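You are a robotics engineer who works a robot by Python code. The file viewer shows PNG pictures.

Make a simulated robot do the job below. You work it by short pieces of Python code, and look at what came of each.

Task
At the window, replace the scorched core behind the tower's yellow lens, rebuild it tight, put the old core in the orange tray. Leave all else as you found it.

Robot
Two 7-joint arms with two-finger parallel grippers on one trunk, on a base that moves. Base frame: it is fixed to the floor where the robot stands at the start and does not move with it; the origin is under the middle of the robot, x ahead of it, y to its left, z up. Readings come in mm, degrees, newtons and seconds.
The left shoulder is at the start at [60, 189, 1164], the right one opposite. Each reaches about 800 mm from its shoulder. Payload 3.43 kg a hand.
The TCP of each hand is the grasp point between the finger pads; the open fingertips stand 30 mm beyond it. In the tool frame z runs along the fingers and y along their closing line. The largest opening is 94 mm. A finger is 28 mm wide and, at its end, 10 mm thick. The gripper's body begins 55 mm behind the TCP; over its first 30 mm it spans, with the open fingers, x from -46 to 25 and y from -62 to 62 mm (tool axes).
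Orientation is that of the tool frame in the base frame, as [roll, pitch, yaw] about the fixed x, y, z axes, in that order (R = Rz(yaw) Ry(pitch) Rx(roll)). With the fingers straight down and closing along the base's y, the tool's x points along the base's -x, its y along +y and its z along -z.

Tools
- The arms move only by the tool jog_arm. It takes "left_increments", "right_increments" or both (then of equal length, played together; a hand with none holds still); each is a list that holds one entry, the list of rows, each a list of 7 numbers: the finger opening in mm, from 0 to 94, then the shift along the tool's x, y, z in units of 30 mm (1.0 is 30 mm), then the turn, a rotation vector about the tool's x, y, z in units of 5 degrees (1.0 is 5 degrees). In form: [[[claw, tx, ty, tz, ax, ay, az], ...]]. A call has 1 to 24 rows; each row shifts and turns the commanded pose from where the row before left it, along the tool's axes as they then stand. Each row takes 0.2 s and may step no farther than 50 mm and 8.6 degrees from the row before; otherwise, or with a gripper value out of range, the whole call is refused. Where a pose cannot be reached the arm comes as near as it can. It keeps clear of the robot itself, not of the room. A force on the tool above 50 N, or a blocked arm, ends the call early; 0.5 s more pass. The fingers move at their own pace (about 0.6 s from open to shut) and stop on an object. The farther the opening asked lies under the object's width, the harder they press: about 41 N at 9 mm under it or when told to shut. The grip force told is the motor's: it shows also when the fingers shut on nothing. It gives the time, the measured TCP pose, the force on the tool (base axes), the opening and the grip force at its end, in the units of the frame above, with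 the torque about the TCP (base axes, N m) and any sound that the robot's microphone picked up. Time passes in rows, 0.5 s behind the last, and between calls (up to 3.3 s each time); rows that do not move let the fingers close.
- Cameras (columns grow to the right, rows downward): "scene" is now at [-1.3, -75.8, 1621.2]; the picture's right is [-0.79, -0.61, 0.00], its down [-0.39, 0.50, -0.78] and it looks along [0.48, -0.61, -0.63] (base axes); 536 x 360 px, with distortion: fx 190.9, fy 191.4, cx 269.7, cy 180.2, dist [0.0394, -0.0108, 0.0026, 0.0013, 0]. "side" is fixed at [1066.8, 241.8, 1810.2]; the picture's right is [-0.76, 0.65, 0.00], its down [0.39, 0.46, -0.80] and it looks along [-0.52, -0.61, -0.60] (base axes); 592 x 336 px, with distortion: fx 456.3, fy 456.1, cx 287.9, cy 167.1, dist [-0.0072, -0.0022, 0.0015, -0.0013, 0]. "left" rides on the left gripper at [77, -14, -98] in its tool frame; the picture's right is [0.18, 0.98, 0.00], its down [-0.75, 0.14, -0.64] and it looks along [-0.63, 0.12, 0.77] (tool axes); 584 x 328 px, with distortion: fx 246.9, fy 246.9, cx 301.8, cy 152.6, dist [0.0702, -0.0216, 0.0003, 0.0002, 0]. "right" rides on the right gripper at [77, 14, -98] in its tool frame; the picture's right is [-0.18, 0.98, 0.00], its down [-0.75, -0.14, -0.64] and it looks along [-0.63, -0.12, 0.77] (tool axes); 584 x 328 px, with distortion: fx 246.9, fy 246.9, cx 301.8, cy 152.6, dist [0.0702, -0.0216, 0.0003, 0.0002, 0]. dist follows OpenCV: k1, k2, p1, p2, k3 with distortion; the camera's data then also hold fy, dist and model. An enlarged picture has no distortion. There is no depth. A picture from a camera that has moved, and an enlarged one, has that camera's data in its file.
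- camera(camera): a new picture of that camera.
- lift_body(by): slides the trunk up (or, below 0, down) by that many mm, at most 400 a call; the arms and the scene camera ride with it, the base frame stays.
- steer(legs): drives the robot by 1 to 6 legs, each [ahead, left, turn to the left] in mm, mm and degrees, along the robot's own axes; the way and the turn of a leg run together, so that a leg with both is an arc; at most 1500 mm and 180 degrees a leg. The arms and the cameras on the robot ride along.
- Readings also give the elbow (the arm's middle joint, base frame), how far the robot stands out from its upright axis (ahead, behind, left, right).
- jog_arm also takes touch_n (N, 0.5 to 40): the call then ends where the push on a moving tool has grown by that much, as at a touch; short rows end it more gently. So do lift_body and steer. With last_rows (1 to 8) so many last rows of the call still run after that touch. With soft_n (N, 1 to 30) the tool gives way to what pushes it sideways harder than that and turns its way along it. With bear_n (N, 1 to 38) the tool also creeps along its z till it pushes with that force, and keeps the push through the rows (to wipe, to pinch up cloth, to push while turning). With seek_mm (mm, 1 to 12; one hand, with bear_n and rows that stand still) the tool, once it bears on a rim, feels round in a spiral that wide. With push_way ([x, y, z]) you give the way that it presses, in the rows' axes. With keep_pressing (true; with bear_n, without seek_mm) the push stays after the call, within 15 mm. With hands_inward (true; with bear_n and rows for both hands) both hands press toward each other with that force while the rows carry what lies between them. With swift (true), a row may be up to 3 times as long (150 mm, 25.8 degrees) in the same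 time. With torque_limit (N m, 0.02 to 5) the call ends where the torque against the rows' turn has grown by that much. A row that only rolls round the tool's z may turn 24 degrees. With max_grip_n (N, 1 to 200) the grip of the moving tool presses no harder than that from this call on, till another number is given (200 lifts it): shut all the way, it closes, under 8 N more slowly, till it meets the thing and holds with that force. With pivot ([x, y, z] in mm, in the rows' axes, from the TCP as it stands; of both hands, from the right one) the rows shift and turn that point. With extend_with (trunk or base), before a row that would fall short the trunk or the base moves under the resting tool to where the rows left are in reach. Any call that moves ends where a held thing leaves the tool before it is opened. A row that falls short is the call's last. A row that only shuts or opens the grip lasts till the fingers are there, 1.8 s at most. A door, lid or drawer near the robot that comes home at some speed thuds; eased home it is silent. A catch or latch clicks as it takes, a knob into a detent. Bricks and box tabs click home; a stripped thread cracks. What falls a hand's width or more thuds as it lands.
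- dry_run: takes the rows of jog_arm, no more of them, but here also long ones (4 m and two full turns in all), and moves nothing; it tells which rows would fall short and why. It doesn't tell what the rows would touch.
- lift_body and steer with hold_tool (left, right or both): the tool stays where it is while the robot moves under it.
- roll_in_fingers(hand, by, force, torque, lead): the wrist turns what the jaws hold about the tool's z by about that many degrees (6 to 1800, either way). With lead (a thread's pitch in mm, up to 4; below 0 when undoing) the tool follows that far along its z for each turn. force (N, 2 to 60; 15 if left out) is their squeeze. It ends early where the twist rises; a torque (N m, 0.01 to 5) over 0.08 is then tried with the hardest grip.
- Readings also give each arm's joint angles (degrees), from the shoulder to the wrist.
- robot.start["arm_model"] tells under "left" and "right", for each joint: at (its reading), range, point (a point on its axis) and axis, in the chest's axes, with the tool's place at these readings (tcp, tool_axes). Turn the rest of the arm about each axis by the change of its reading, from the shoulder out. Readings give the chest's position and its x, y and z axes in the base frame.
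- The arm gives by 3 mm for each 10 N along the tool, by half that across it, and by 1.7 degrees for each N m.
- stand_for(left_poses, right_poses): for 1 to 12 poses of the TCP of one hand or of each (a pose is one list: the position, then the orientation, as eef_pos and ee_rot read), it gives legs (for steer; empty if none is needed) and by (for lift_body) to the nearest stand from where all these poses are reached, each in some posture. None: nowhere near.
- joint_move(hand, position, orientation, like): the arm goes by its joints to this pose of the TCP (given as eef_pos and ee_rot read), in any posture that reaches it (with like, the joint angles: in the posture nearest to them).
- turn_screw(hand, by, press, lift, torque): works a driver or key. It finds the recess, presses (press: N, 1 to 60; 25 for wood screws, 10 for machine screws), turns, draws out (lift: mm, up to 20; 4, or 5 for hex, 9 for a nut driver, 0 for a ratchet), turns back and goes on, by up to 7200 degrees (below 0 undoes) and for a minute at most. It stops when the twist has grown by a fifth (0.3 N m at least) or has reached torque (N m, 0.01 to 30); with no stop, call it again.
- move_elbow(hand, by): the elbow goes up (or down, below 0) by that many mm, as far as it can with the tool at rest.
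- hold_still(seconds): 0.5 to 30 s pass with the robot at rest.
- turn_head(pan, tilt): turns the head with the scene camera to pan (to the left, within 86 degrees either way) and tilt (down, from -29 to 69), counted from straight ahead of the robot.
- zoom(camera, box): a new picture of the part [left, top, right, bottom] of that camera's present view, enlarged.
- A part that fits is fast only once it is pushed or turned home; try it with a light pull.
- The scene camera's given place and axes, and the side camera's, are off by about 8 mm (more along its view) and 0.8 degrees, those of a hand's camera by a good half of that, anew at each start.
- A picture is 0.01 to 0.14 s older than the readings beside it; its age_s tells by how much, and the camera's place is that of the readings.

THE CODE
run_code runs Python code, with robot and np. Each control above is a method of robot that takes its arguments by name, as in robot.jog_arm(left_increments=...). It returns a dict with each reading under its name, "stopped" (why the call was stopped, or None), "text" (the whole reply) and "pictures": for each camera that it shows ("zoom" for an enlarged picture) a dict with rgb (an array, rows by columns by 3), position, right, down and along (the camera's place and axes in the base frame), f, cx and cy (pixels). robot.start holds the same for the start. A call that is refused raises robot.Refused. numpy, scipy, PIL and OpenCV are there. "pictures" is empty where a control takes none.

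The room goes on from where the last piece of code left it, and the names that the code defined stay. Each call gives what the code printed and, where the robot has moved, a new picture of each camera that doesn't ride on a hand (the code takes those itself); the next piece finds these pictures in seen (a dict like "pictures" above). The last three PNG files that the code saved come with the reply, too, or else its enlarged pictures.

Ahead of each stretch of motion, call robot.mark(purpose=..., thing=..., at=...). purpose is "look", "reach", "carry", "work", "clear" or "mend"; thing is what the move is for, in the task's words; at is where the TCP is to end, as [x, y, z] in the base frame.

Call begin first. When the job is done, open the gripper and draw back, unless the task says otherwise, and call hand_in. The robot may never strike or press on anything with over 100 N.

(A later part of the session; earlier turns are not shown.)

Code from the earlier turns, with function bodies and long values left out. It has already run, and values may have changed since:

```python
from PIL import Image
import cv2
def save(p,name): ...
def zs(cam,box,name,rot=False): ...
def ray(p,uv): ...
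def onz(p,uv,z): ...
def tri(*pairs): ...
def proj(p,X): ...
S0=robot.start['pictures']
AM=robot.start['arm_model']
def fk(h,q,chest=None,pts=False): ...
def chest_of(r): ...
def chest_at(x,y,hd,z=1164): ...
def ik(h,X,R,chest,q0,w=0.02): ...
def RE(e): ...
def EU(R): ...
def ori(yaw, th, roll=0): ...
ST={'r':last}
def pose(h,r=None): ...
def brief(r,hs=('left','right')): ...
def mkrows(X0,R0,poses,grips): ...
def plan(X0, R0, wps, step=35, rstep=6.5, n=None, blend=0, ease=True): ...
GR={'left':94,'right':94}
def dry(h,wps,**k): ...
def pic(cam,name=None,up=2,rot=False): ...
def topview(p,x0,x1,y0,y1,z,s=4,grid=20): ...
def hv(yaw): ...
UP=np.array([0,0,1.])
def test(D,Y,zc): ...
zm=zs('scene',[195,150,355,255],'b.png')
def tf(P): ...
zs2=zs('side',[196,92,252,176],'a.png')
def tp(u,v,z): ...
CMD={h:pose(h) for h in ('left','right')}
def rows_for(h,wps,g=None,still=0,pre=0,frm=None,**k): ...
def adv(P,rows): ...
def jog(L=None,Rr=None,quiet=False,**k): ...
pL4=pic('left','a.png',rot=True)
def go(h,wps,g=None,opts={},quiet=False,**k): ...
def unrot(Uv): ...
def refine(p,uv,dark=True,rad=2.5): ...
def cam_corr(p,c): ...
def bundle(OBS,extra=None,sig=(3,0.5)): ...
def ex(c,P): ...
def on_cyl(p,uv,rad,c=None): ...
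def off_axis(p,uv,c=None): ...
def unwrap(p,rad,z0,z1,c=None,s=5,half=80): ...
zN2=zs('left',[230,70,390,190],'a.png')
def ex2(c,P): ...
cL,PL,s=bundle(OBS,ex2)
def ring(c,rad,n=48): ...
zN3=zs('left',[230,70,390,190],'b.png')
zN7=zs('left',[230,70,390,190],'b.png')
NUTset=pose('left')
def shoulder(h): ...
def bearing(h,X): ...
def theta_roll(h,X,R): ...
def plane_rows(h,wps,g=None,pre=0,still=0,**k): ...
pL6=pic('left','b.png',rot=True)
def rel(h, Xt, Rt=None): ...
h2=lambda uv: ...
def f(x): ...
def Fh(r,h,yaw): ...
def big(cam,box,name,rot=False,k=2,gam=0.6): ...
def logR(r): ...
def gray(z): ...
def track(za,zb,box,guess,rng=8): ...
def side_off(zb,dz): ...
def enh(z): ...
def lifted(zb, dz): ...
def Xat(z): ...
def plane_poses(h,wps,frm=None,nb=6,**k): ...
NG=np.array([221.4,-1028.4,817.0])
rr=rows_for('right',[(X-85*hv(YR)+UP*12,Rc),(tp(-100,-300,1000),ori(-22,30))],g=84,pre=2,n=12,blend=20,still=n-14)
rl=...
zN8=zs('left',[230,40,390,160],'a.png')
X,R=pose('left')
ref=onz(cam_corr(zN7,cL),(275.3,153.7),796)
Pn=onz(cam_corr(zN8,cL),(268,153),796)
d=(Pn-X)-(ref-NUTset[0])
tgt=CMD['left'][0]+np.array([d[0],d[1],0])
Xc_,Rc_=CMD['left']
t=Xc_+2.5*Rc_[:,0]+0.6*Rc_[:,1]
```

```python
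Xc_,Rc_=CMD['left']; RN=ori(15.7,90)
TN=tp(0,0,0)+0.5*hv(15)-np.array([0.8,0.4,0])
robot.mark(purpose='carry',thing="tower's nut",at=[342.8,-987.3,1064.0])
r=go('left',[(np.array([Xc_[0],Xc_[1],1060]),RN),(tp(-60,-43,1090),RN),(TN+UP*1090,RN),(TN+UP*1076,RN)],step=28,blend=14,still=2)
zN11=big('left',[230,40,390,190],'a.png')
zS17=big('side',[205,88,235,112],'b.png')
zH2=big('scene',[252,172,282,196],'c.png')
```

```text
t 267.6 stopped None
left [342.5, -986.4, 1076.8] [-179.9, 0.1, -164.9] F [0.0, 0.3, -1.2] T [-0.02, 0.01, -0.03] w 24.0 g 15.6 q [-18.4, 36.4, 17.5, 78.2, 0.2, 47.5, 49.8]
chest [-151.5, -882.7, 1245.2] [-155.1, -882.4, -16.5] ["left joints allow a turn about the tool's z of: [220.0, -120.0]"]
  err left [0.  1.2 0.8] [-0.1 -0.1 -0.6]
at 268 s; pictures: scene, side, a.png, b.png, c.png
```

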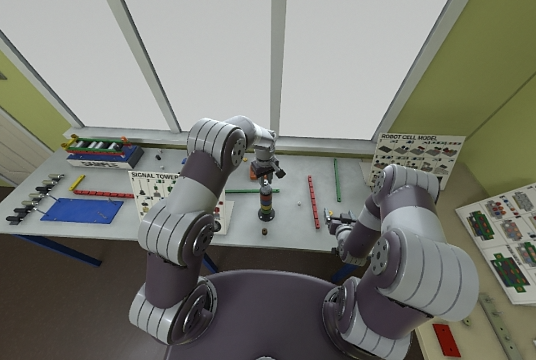

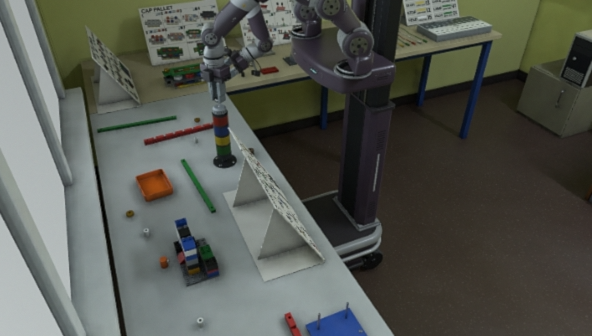

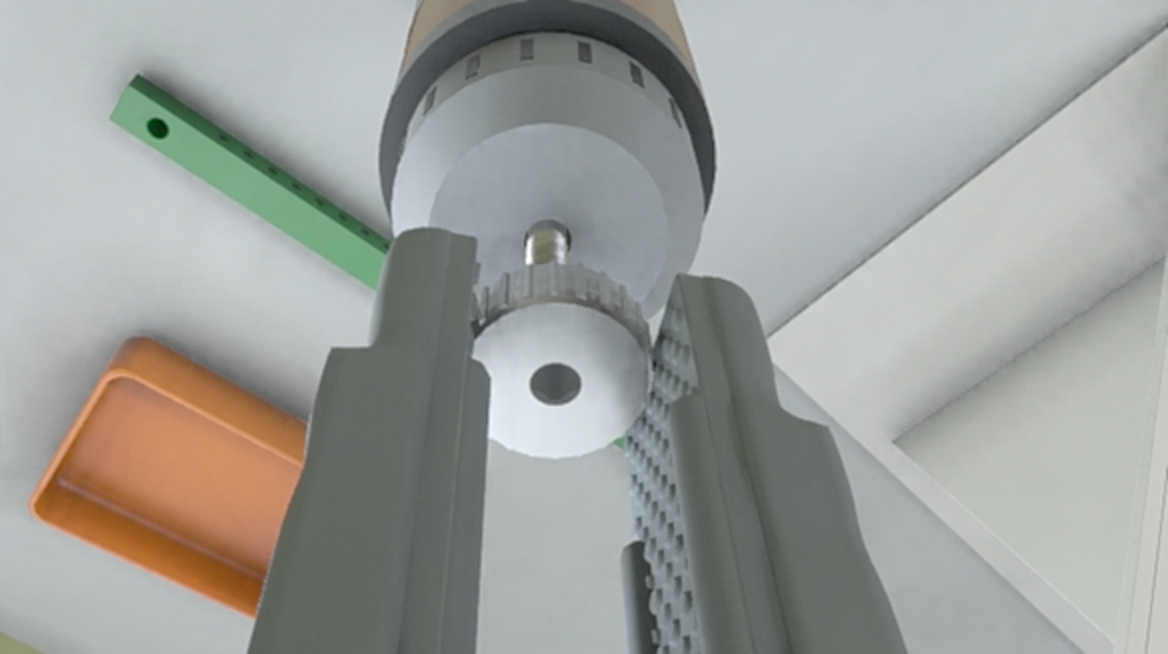

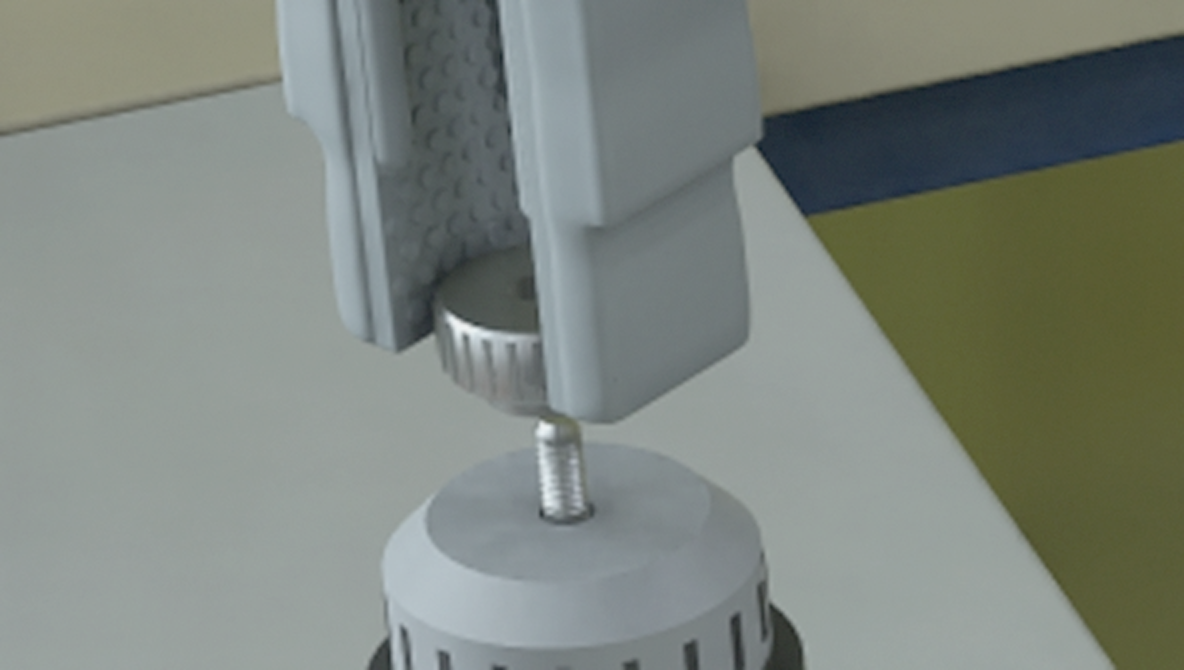

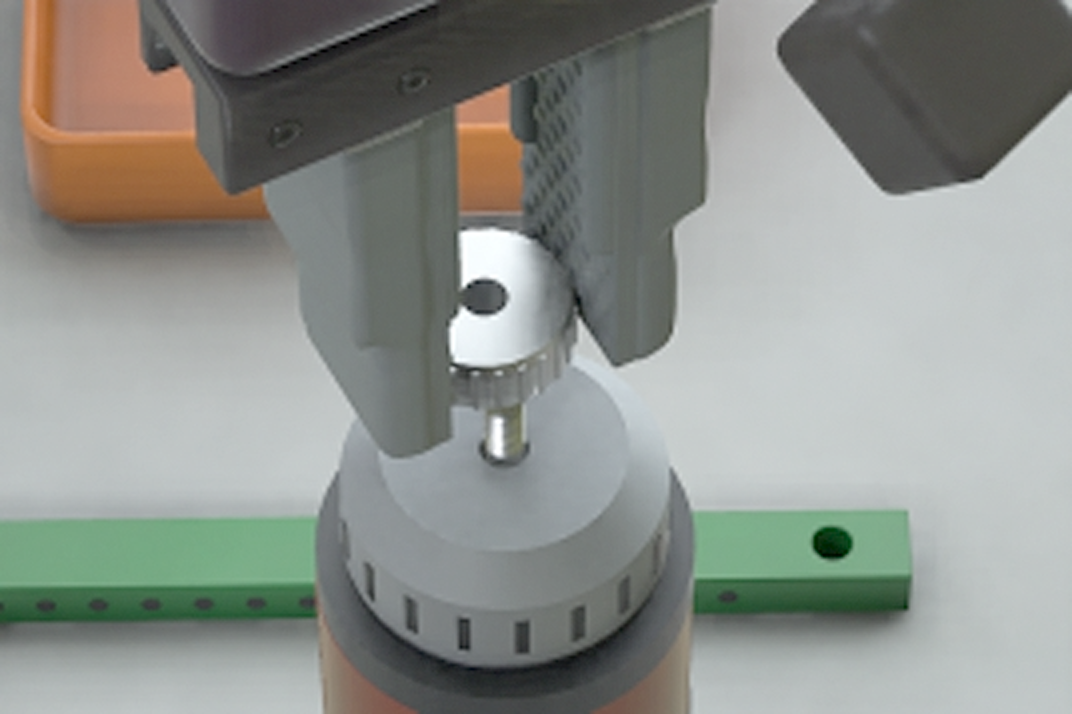

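```python
def lat(p,uv_a,za,uv_b,zb):
    # sideways offset of a (nut) from b (rod) across the view, with the way it is measured in
    o,da=ray(p,uv_a); o,db=ray(p,uv_b); n=np.cross(db,UP); n/=np.linalg.norm(n)
    Pa=o+da*(za-o[2])/da[2]; return n[:2],(Pa-o)@n
obs=[lat(cam_corr(zN11,cL),h2((555,384)),1055.5,h2((547,243)),1021),lat(zS17,h2((540,289)),1055.5,h2((562,470)),1028),lat(zH2,h2((483,297)),1055.5,h2((505,447)),1021)]
A=np.array([o[0] for o in obs]);b=np.array([o[1] for o in obs]); dxy=np.linalg.lstsq(A,b,rcond=None)[0]
with np.printoptions(precision=2): print(A,b,dxy,A@dxy-b)
print(onz(cam_corr(zN11,cL),h2((555,384)),1055.8),onz(cam_corr(zN11,cL),h2((547,243)),1021))
```

```text
[[ 0.45 -0.89]
 [-0.86  0.51]
 [-0.2  -0.98]] [-0.92 -0.41 -2.47] [1.8  2.07] [-0.13 -0.09  0.07]
[ 341.  -986.  1055.8] [ 340.4 -987.3 1021. ]
at 268 s; pictures: none, as the robot has not moved
```

```python
TN2=TN-np.array([dxy[0],dxy[1],0])
r=go('left',[(TN2+UP*1073,RN)],n=2,still=1)
zS18=big('side',[205,88,235,112],'b.png'); zH3=big('scene',[252,172,282,196],'c.png')
r=go('left',[(TN2+UP*1055,RN)],step=1.5,ease=False,opts=dict(touch_n=4))
zN12=big('left',[230,40,390,190],'a.png')
zS19=big('side',[205,88,235,112],'d.png')
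```

```text
t 268.3 stopped None
left [342.2, -988.1, 1072.2] [-179.9, 0.1, -164.9] F [-1.1, -0.6, -0.3] T [0.02, -0.02, 0.02] w 24.0 g 15.6 q [-18.7, 36.7, 17.7, 78.2, 0.2, 47.1, 50.2]
chest [-151.4, -882.7, 1245.1] [-155.1, -882.4, -16.5] ["left joints allow a turn about the tool's z of: [220.0, -120.0]"]
  err left [ 1.5  1.5 -0.8] [-0.1 -0.1 -0.6]
t 271.0 stopped stopped in row 11 (left hand): the force on the tool changed by as much as was asked; the commanded pose now lies on the row's line, as far along as the tool got
left [341.4, -988.6, 1061.3] [-179.9, 0.1, -164.9] F [-1.3, -1.2, 0.6] T [0.0, 0.03, -0.02] w 24.0 g 15.5 q [-18.7, 37.7, 18.4, 78.1, 0.2, 45.6, 50.1]
chest [-151.5, -882.8, 1245.1] [-155.1, -882.4, -16.5] ["left joints allow a turn about the tool's z of: [220.0, -120.0]", "stopped in row 11 (left hand): the force on the tool changed by as much as was asked; the commanded pose now lies on the row's line, as far along as the tool got"]
  err left [0. 0. 0.] [0. 0. 0.]
at 271 s; pictures: scene, side, c.png, a.png, d.png
```

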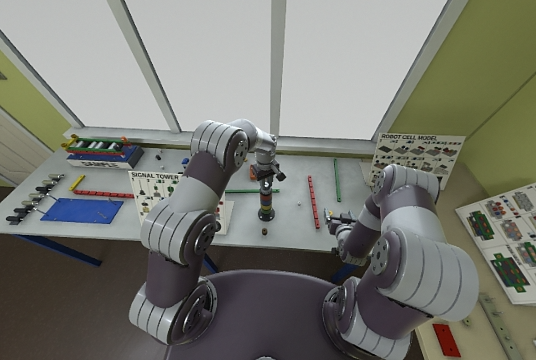

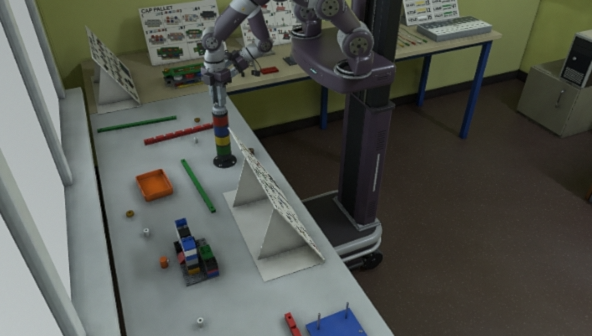

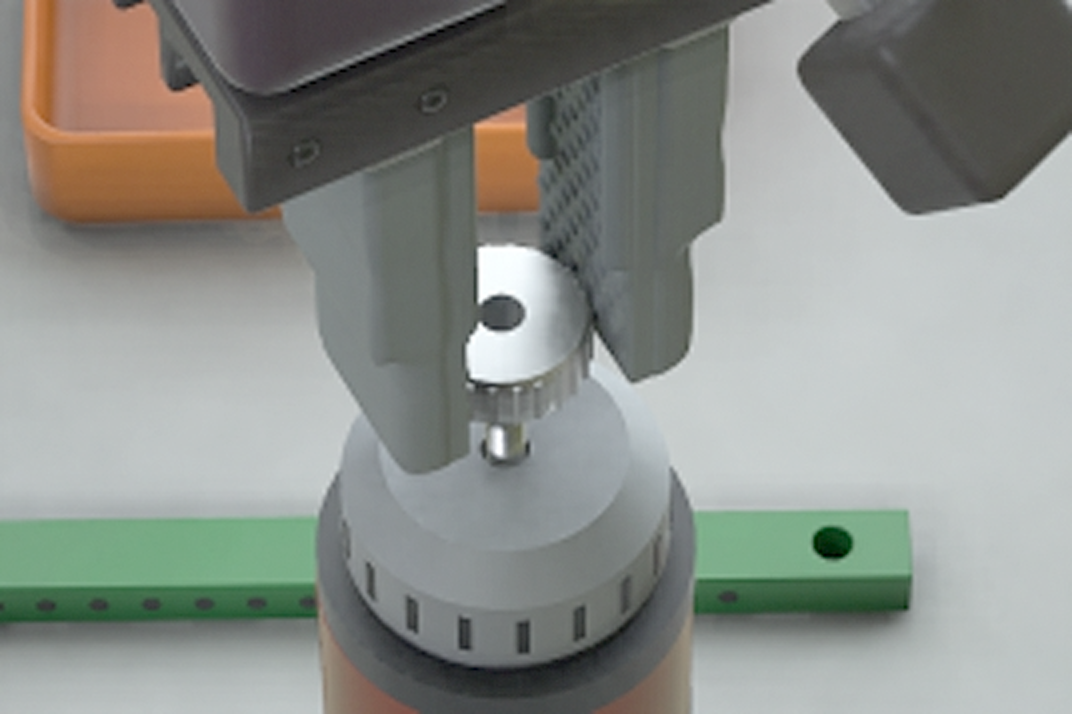

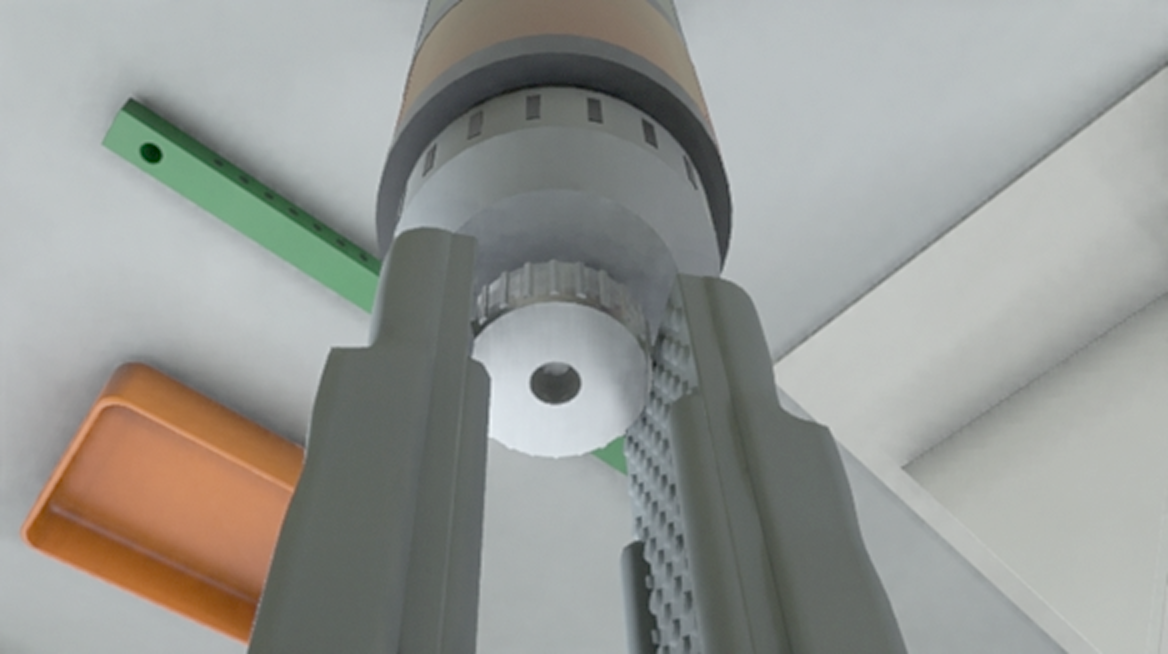

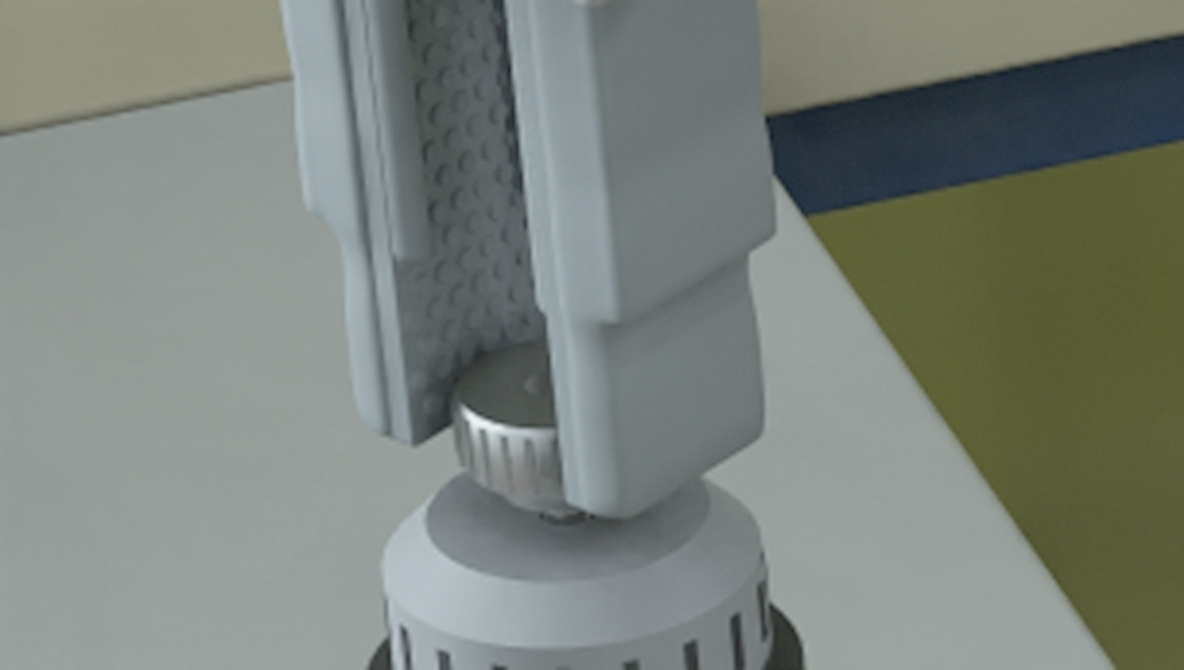

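```python
robot.mark(purpose='work',thing="tower's nut",at=[341.5,-988.5,1056.0])
r=robot.roll_in_fingers(hand='left',by=1800,force=15,torque=0.2,lead=1.0); ST['r']=r; brief(r,['left'])
CMD['left']=pose('left'); GR['left']=r['left_gripper_width']
zN13=big('left',[230,40,390,190],'a.png')
zS20=big('side',[205,88,235,112],'b.png')
```

```text
t 329.1 stopped None
left [342.8, -987.8, 1059.4] [-180.0, 0.3, -5.7] F [-0.2, -0.2, -0.2] T [0.03, 0.0, -0.01] w 37.9 g 0.1 q [-18.6, 36.0, 23.3, 73.8, 0.2, 47.0, -150.8]
chest [-151.4, -882.7, 1245.1] [-155.1, -882.4, -16.5] ['fingers rolled: 1100.0', 'strokes: 7']
at 329 s; pictures: scene, side, a.png, b.png
```

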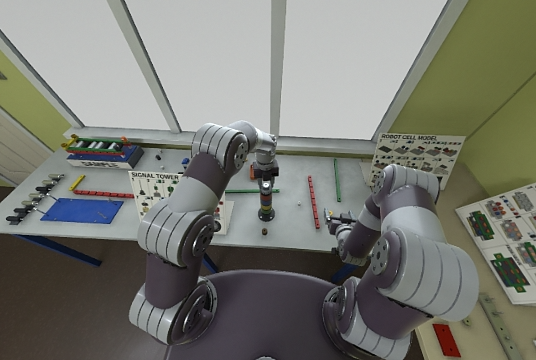

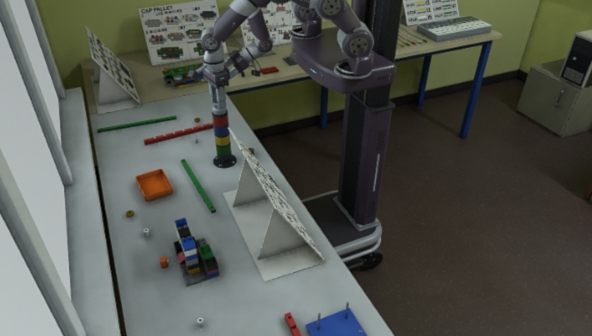

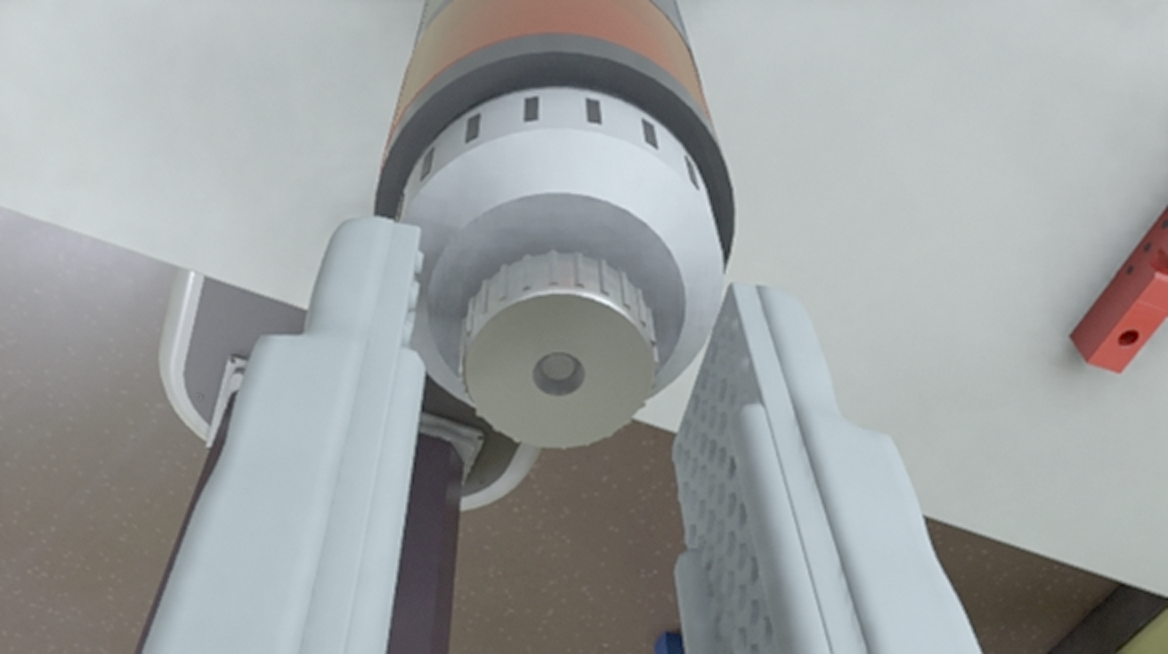

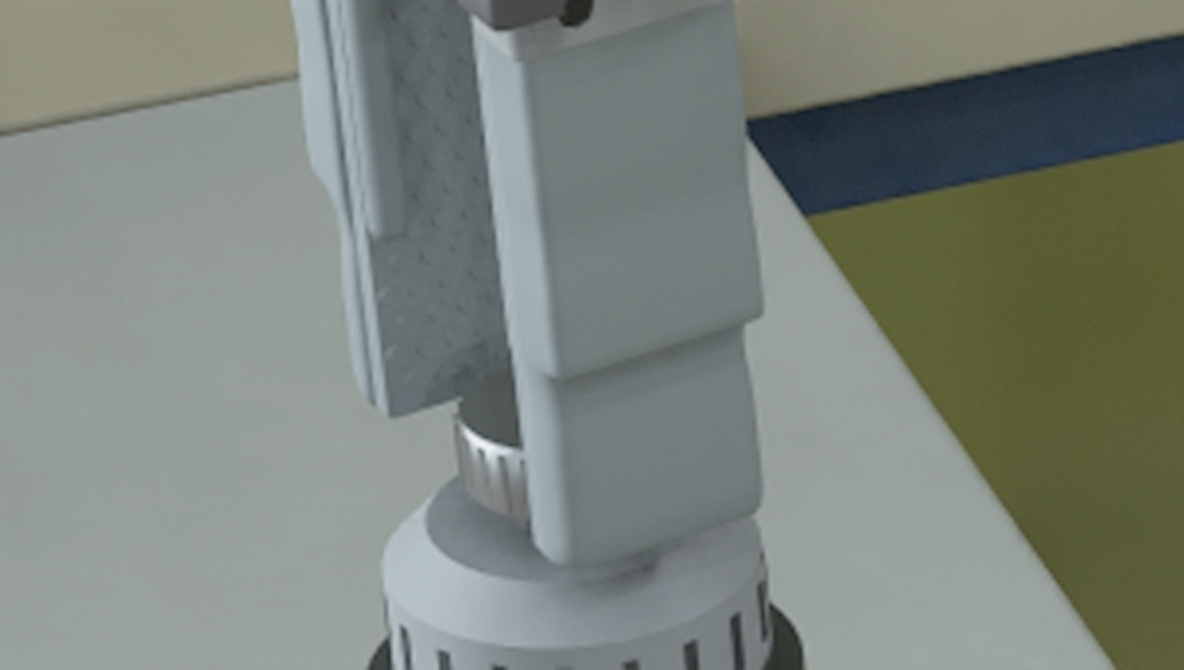

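```python
r=robot.roll_in_fingers(hand='left',by=1000,force=15,torque=0.2,lead=1.0); ST['r']=r; brief(r,['left'])
CMD['left']=pose('left'); GR['left']=r['left_gripper_width']
zN14=big('left',[230,40,390,190],'a.png')
zS21=big('side',[205,88,235,112],'b.png')
```

```text
t 381.6 stopped the twist at the wrist rose to the torque asked for
left [341.8, -987.9, 1056.0] [180.0, -0.4, 151.9] F [0.6, -0.7, -0.4] T [0.02, -0.04, -0.01] w 37.5 g 0.0 q [-18.6, 36.1, 23.8, 73.5, 0.1, 47.0, 6.8]
chest [-151.4, -882.7, 1245.1] [-155.1, -882.4, -16.5] ['fingers rolled: 562.0', 'strokes: 6', 'stopped: the twist at the wrist rose to the torque asked for']
at 382 s; pictures: scene, side, a.png, b.png
```

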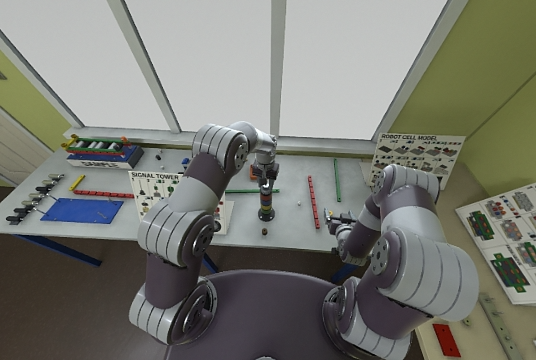

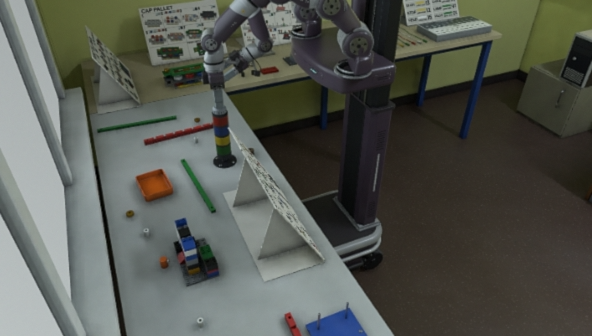

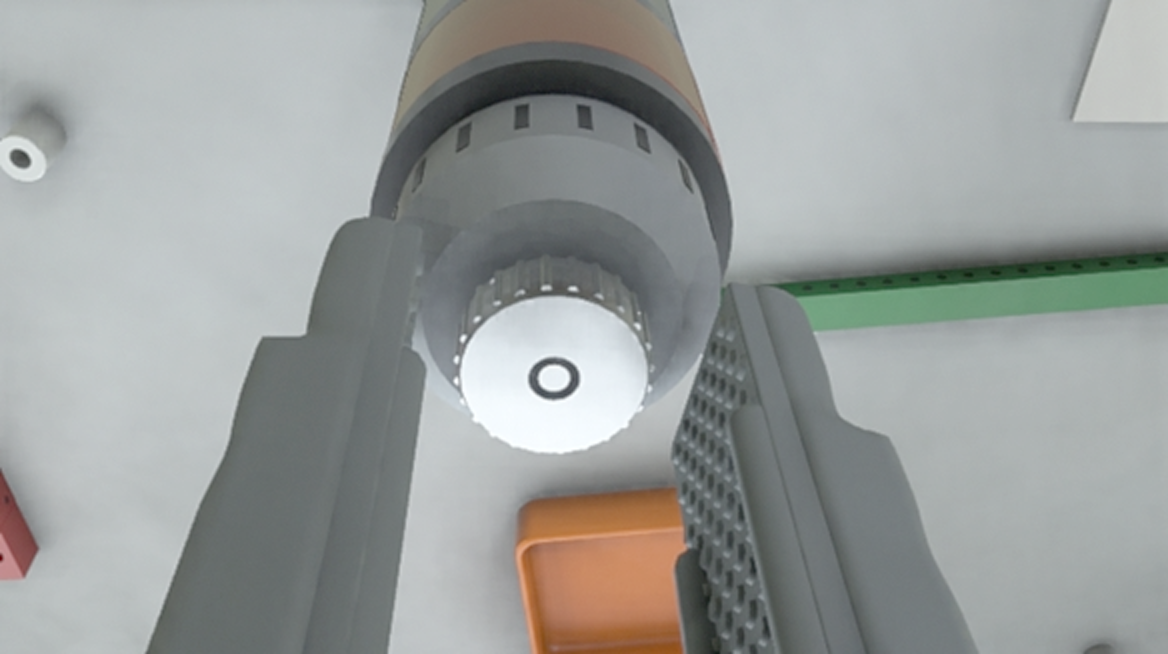

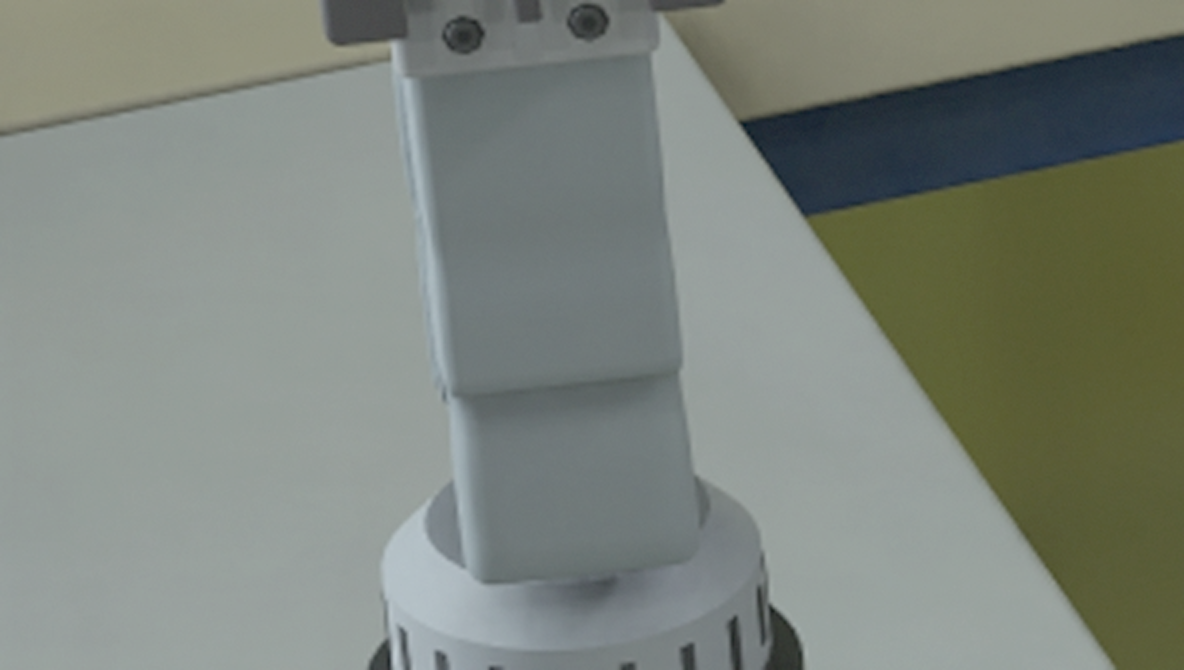

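```python
zN15=zs('left',[230,70,390,190],'d.png')
def centres(z,c0):
    g=gray(z); out=[]
    for rlo,rhi,sgn in ((5,13.2,-1),(13.2,21,1)):
        c=np.array(c0,float)
        for it in range(3):
            pts=[]
            for a in np.linspace(0,2*np.pi,48,endpoint=False):
                rr_=np.arange(rlo,rhi,0.1); xs=c[0]+rr_*np.cos(a); ys=c[1]+0.84*rr_*np.sin(a)
                v=cv2.remap(g,xs.astype(np.float32)[None],ys.astype(np.float32)[None],cv2.INTER_CUBIC)[0]
                d=np.convolve(np.gradient(v),np.ones(9)/9,'same')*sgn; w=np.clip(d-0.5*d.max(),0,None); k=(w*rr_).sum()/w.sum()
                pts.append((c[0]+k*np.cos(a),c[1]+0.84*k*np.sin(a)))
            e=cv2.fitEllipse(np.array(pts,np.float32))
        out.append(np.array(e[0]))
    return out[0]-out[1]
with np.printoptions(precision=2):
    print('before',centres(zN2,(270,150.3)),'after 5 deg',centres(zN3,(277,152)))
    ys,xs=np.nonzero(gray(zN15)[135:175,255:295]<110); c=(xs.mean()+255,ys.mean()+135); print('now',c,centres(zN15,c))
ims=[cv2.resize(z['rgb'][100:210,215:335],None,fx=4,fy=4,interpolation=cv2.INTER_CUBIC) for z in (zN2,zN15)]
Image.fromarray(np.hstack(ims)).save('a.png')
z2=robot.zoom(camera='side',box=[196,92,252,176])['pictures']['zoom']
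Image.fromarray(cv2.resize(np.hstack([zs2['rgb'][:,230:370],z2['rgb'][:,230:370]]),None,fx=3,fy=3,interpolation=cv2.INTER_CUBIC)).save('b.png')
```

```text
before [ 0.04 -0.44] after 5 deg [-0.07 -0.46]
now (np.float64(272.97214484679665), np.float64(155.23955431754874)) [-0.02 -0.23]
at 382 s; pictures: d.png, a.png, b.png
```

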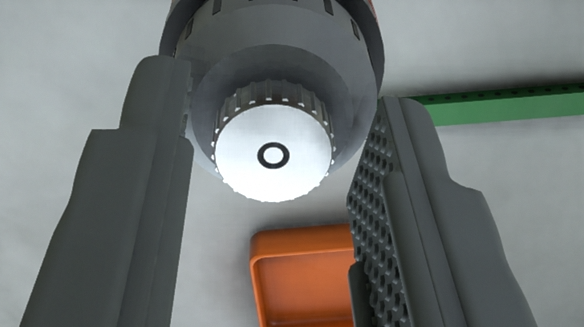

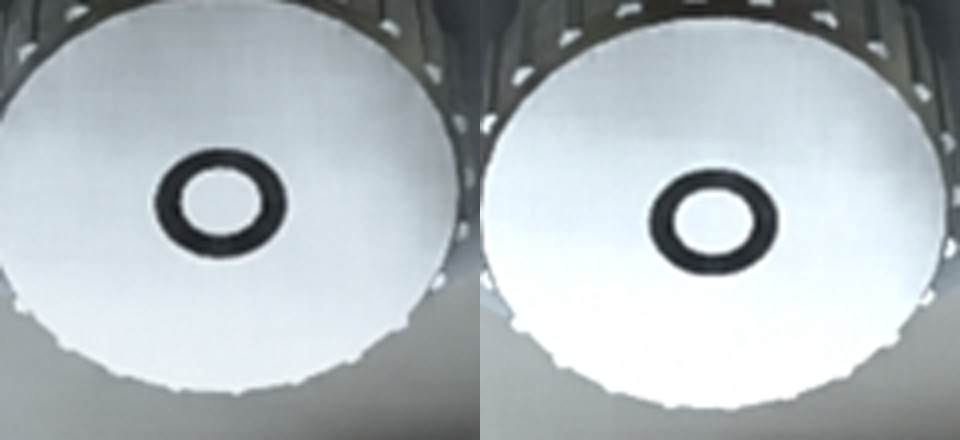

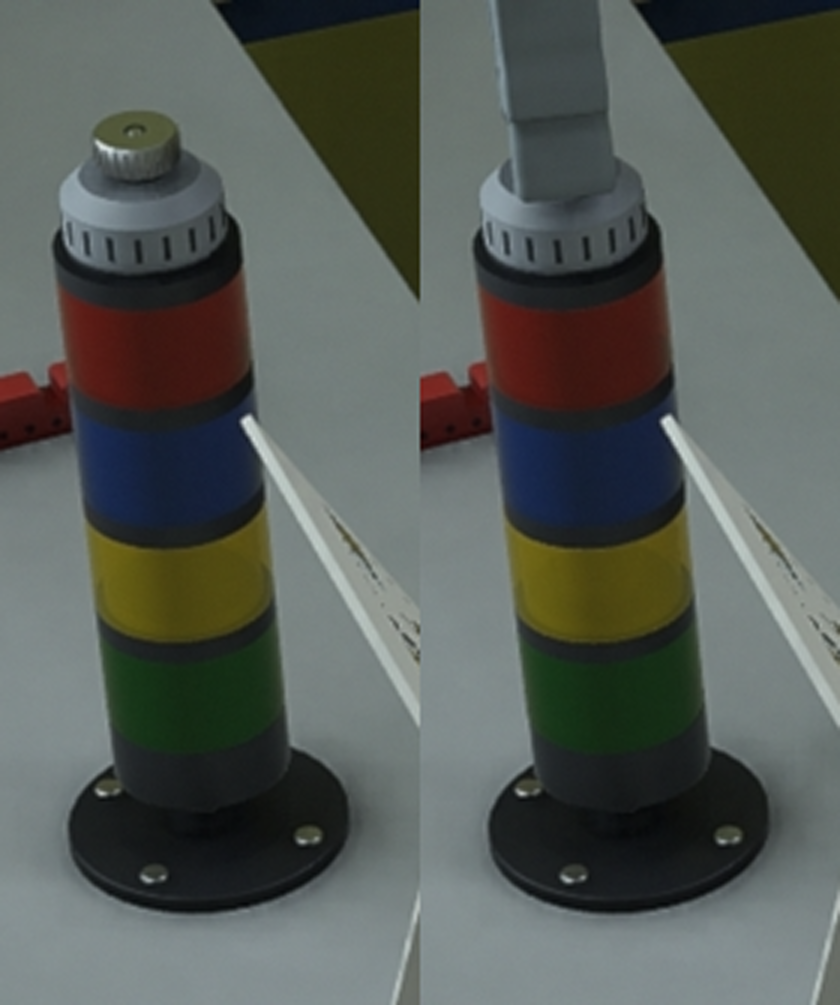

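```python
X,R=CMD['left']
OLDp=np.array([242.8,-956.4,0]); yo=bearing('left',OLDp); GO2=OLDp-4.5*hv(yo)+UP*818.5; print(yo,GO2)
rl=plane_rows('left',[(X+UP*30,90,-4),(OLDp-12*hv(yo)+UP*1075,84,0),(GO2+UP*120-8*hv(yo),62,0),(GO2+UP*45-5*hv(yo),60,0)],g=44,blend=16,step=28,still=1)
t=robot.dry_run(left_increments=[rl])['text']; print(len(rl),t)
A=CMD['left']
for a in rl: A=adv(A,[a]); print(tf(A[0]),end=' ')
assert 'every row' in t
robot.mark(purpose='reach',thing='old scorched core',at=[float(a) for a in GO2])
r=jog(rl)
zL20=big('left',[220,10,400,170],'a.png',True)
ztr=big('scene',[235,152,290,190],'b.png')
```

```text
-40.127956479860515 [ 239.4 -953.5  818.5]
16 every row is in reach
[  -0.8   -0.9 1068. ] [  -7.8   -0.5 1082.9] [ -31.9    0.7 1083. ] [ -58.4    2.1 1080.5] [ -84.9    3.4 1077.9] [-108.9    4.7 1073.2] [-115.8    5.1 1052.7] [-115.9    5.1 1026. ] [-116.     5.1  999.4] [-116.     5.2  972.7] [-116.1    5.2  946.1] [-115.5    4.9  919.4] [-114.5    4.5  892.8] [-113.7    4.2  872.8] [-113.4    4.   863.5] [-113.4    4.   863.5] t 385.3 stopped None
left [235.7, -949.9, 864.8] [-179.9, 30.2, 140.1] F [-0.3, 0.2, -0.3] T [0.02, -0.03, 0.03] w 43.7 g 0.1 q [-23.4, 38.8, 59.4, 87.9, -0.3, -36.4, 0.2]
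chest [-152.6, -882.9, 1248.3] [-155.1, -882.4, -16.5] ["left joints allow a turn about the tool's z of: [170.0, -170.0]"]
  err left [0.2 0.4 1.3] [-0.2 -0.1  0.2]
at 385 s; pictures: scene, side, a.png, b.png
```

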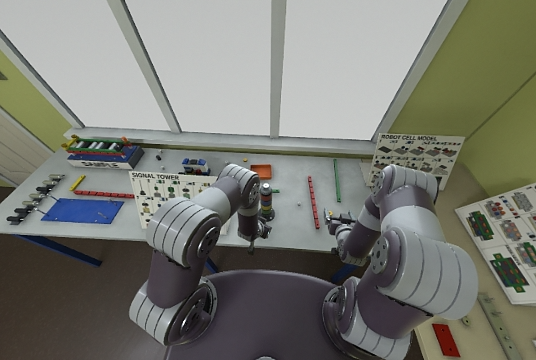

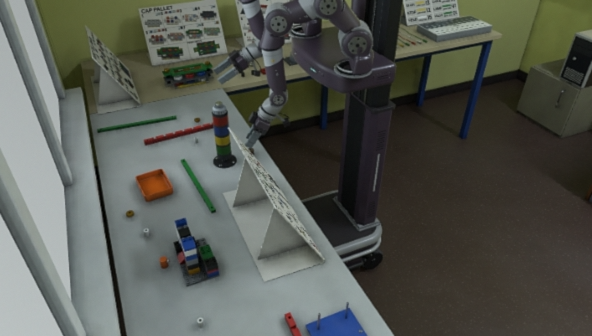

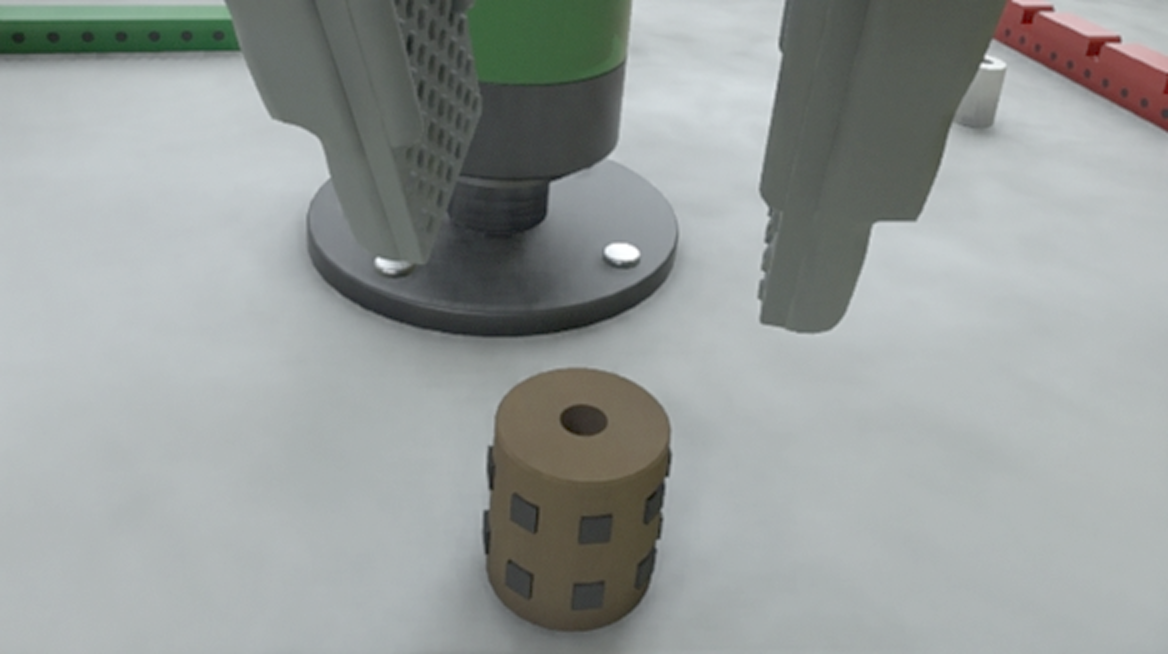

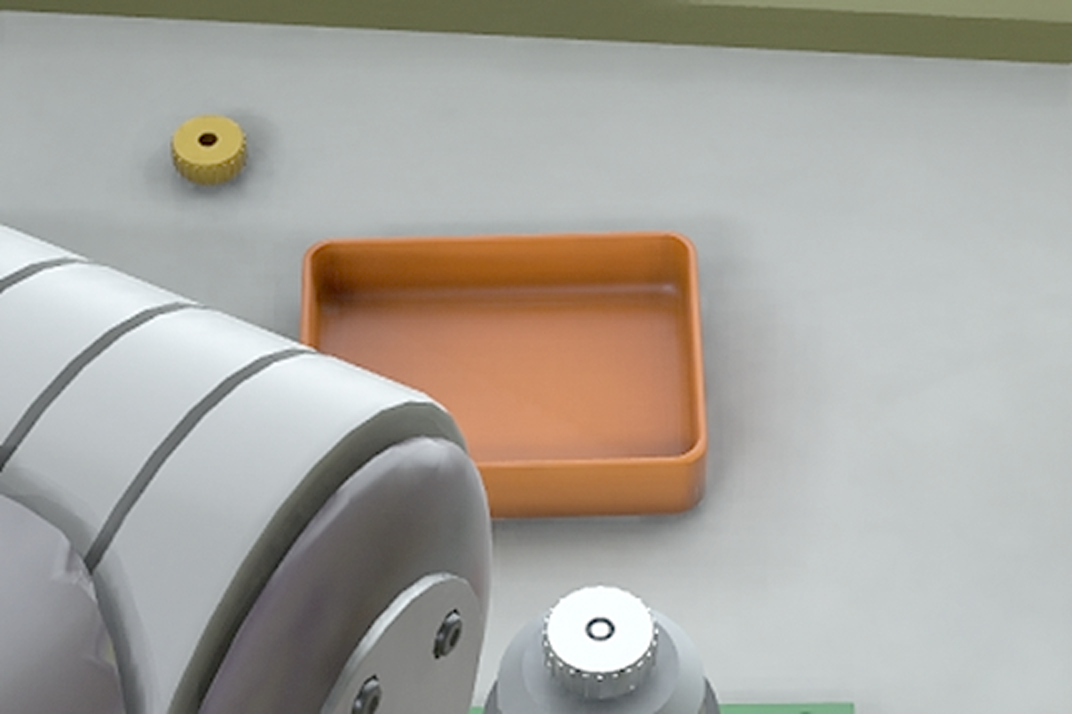

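```python
Po=onz(cam_corr(zL20,cL),(583-(583-.5)/2,326-(420-.5)/2),808.5); print('old',Po)
X,R=pose('left'); yo=bearing('left',Po)
G3=np.array([Po[0],Po[1],818.0])-4.5*hv(yo); t=rel('left',G3); t[0][2]=818.0
r=go('left',[(t[0]+UP*20,t[1]),t],g=40,step=13,blend=8,opts=dict(touch_n=5))
assert r['stopped'] is None
r=jog([[0,0,0,0,0,0,0]],max_grip_n=18)
zL21=big('left',[220,50,400,180],'a.png',True)
print('scene',[tf(onz(zm,uv,806)) for uv in [(186,51),(254,50),(258,91),(185,92)]])
print('L',[tf(onz(cam_corr(zN11,cL),h2(uv),806)) for uv in [(108,365),(27,512)]],[tf(onz(cam_corr(pL6,cL),unrot(uv),806)) for uv in [(527,441),(630,449),(651,480),(525,469)]])
print('side',[tf(onz(S0['side'],uv,808)) for uv in [(136,175),(162,169),(173,187),(146,196)]])
```

```text
old [ 238.8 -952.8  808.5]
t 387.5 stopped None
left [234.5, -951.0, 819.6] [-179.9, 30.2, 140.1] F [0.1, -0.3, 1.4] T [0.0, 0.03, 0.01] w 40.7 g 0.0 q [-23.7, 49.0, 59.3, 79.6, -0.1, -38.1, 0.3]
chest [-152.5, -883.0, 1248.3] [-155.1, -882.4, -16.5] ["left joints allow a turn about the tool's z of: [170.0, -170.0]"]
  err left [-0.7 -0.7  1.6] [-0.2 -0.1  0.2]
t 388.9 stopped None
left [234.7, -951.1, 818.7] [-179.9, 29.9, 140.0] F [0.7, 0.3, -0.3] T [0.01, 0.03, 0.03] w 24.8 g 15.8 q [-23.7, 48.9, 59.0, 79.5, 0.0, -37.5, 0.2]
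chest [-152.5, -883.0, 1248.3] [-155.1, -882.4, -16.5] ["left joints allow a turn about the tool's z of: [170.0, -170.0]"]
  err left [-0.5 -0.8  0.7] [-0.   0.1  0.1]
scene [array([318.6, 128.7, 806. ]), array([328.7,   3.6, 806. ]), array([231.5,  -9. , 806. ]), array([221.5, 118.5, 806. ])]
L [array([237.7, -13. , 806. ]), array([333. ,  -0.3, 806. ])] [array([336.8, 121.2, 806. ]), array([364.7,  -9.8, 806. ]), array([255.6, -16.7, 806. ]), array([235.8, 116.2, 806. ])]
side [array([322.1, -11.3, 808. ]), array([229.9, -10.2, 808. ]), array([214.8, 108.7, 808. ]), array([308.5, 120.3, 808. ])]
at 389 s; pictures: scene, side, a.png
```

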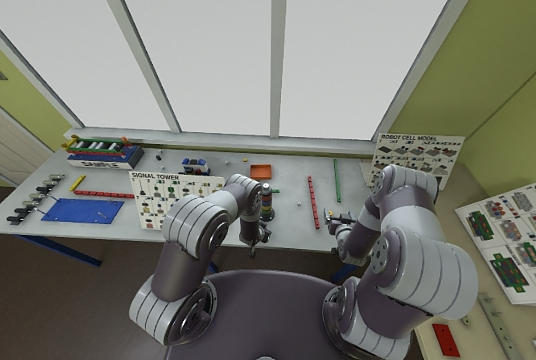

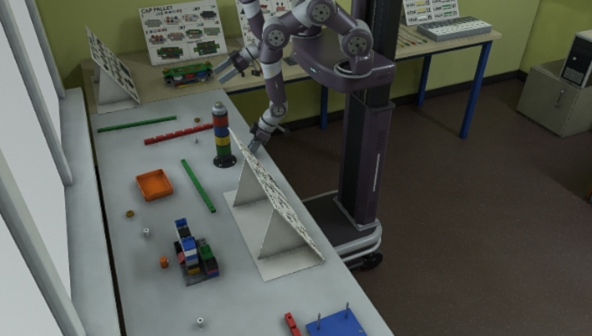

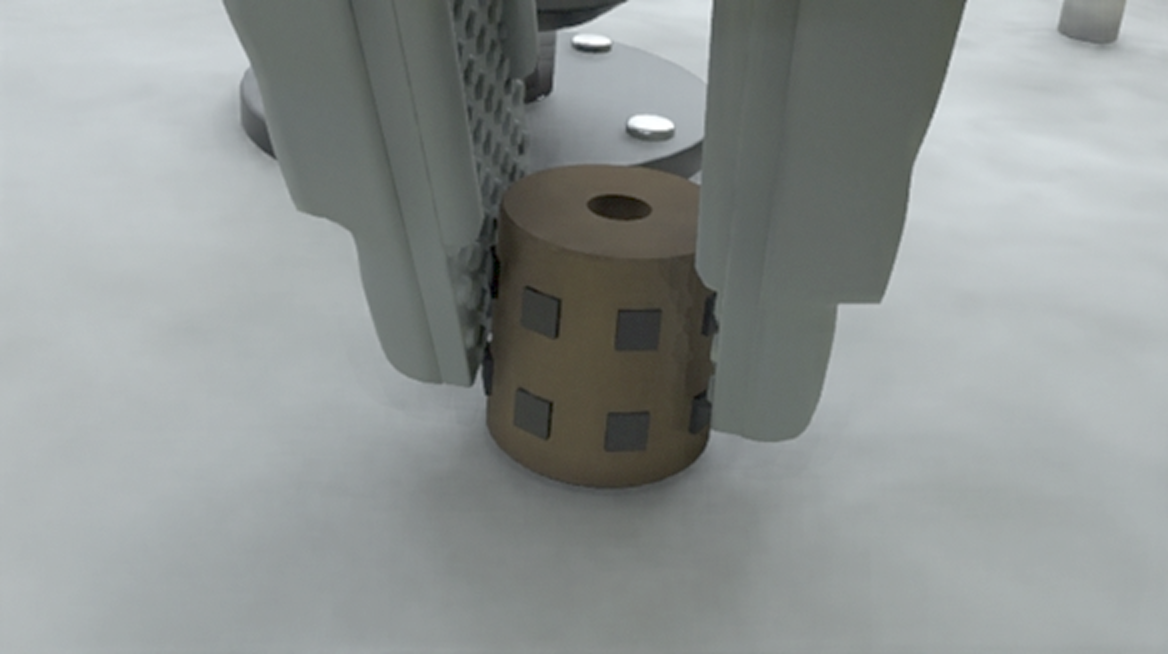

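```python
sc=seen['scene']
print('legs',[tf(onz(sc,uv,0)) for uv in [(214,272),(97,266),(327,286)]],[tf(onz(sc,uv,740)) for uv in [(195,245),(362,258)]])
print('robot',tf(np.r_[ST['r']['robot x, y, heading'][:2],0]))
corner=tri((seen['side'],(228.5,128)),(cam_corr(pL4,cL),unrot((238,176))))
print('sign corner',tf(corner[0]),corner[1])
TRAY=tp(277,62,0)
c,Rc0=chest_of(ST['r'])
def segd(P,a,b):
    t=np.clip((P-a)@(b-a)/((b-a)@(b-a)),0,1); return np.linalg.norm(P-a-t*(b-a))
for dr in (130,170):
    ch=(c+Rc0[:,0]*dr,Rc0); sh=ch[0]+Rc0@np.array(AM['left']['point'][1]); yb=np.degrees(np.arctan2(*(TRAY-sh)[[1,0]]))
    for q0 in ([-7,40,60,60,0,0,0],[-7,90,-10,70,0,0,0]):
        q,e,a=ik('left',TRAY-4.5*hv(yb)+UP*821,ori(yb,60),ch,q0); _,_,P=fk('left',q,ch,True)
        print(dr,q,round(e,1),'elbow',tf(P[3]),'wrist',tf(P[5]),'to nut',round(min(segd(tp(0,0,1030),P[i],P[j]) for i,j in ((2,3),(3,5)))),'to sign',round(min(segd(corner[0],P[i],P[j]) for i,j in ((2,3),(3,5)))))
```

```text
legs [array([-129.8,  433.2,    0. ]), array([-129.8, 1393.2,    0. ]), array([-172.9, -464.2,    0. ])] [array([-169.4,  348.3,  740. ]), array([-180.1, -457.1,  740. ])]
robot [-506.8  -45.3    0. ]
sign corner [  16.6  179.6 1037.2] [2.6, 2.6]
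130 [-8.6 81.3 28.8 30.4 -0.   9.5  0. ] 0.0 elbow [ -25.7  105.1 1185.3] wrist [171.1  77.1 998.6] to nut 132 to sign 118
130 [ -8.6  96.4 -10.9  62.   -0.2   2.4   0.1] 0.0 elbow [  -1.4  101.7 1208.4] wrist [171.1  77.1 998.5] to nut 143 to sign 131
170 [-9.2 69.9 41.6 37.4 -0.3  1.   0.3] 0.0 elbow [   4.   103.9 1212.4] wrist [171.3  78.2 998.6] to nut 147 to sign 132
170 [-9.2 89.3 -7.  75.8  0.  -8.2 -0.1] 0.0 elbow [  40.1   98.4 1236.8] wrist [171.3  78.2 998.5] to nut 160 to sign 149
at 389 s; pictures: none, as the robot has not moved
```

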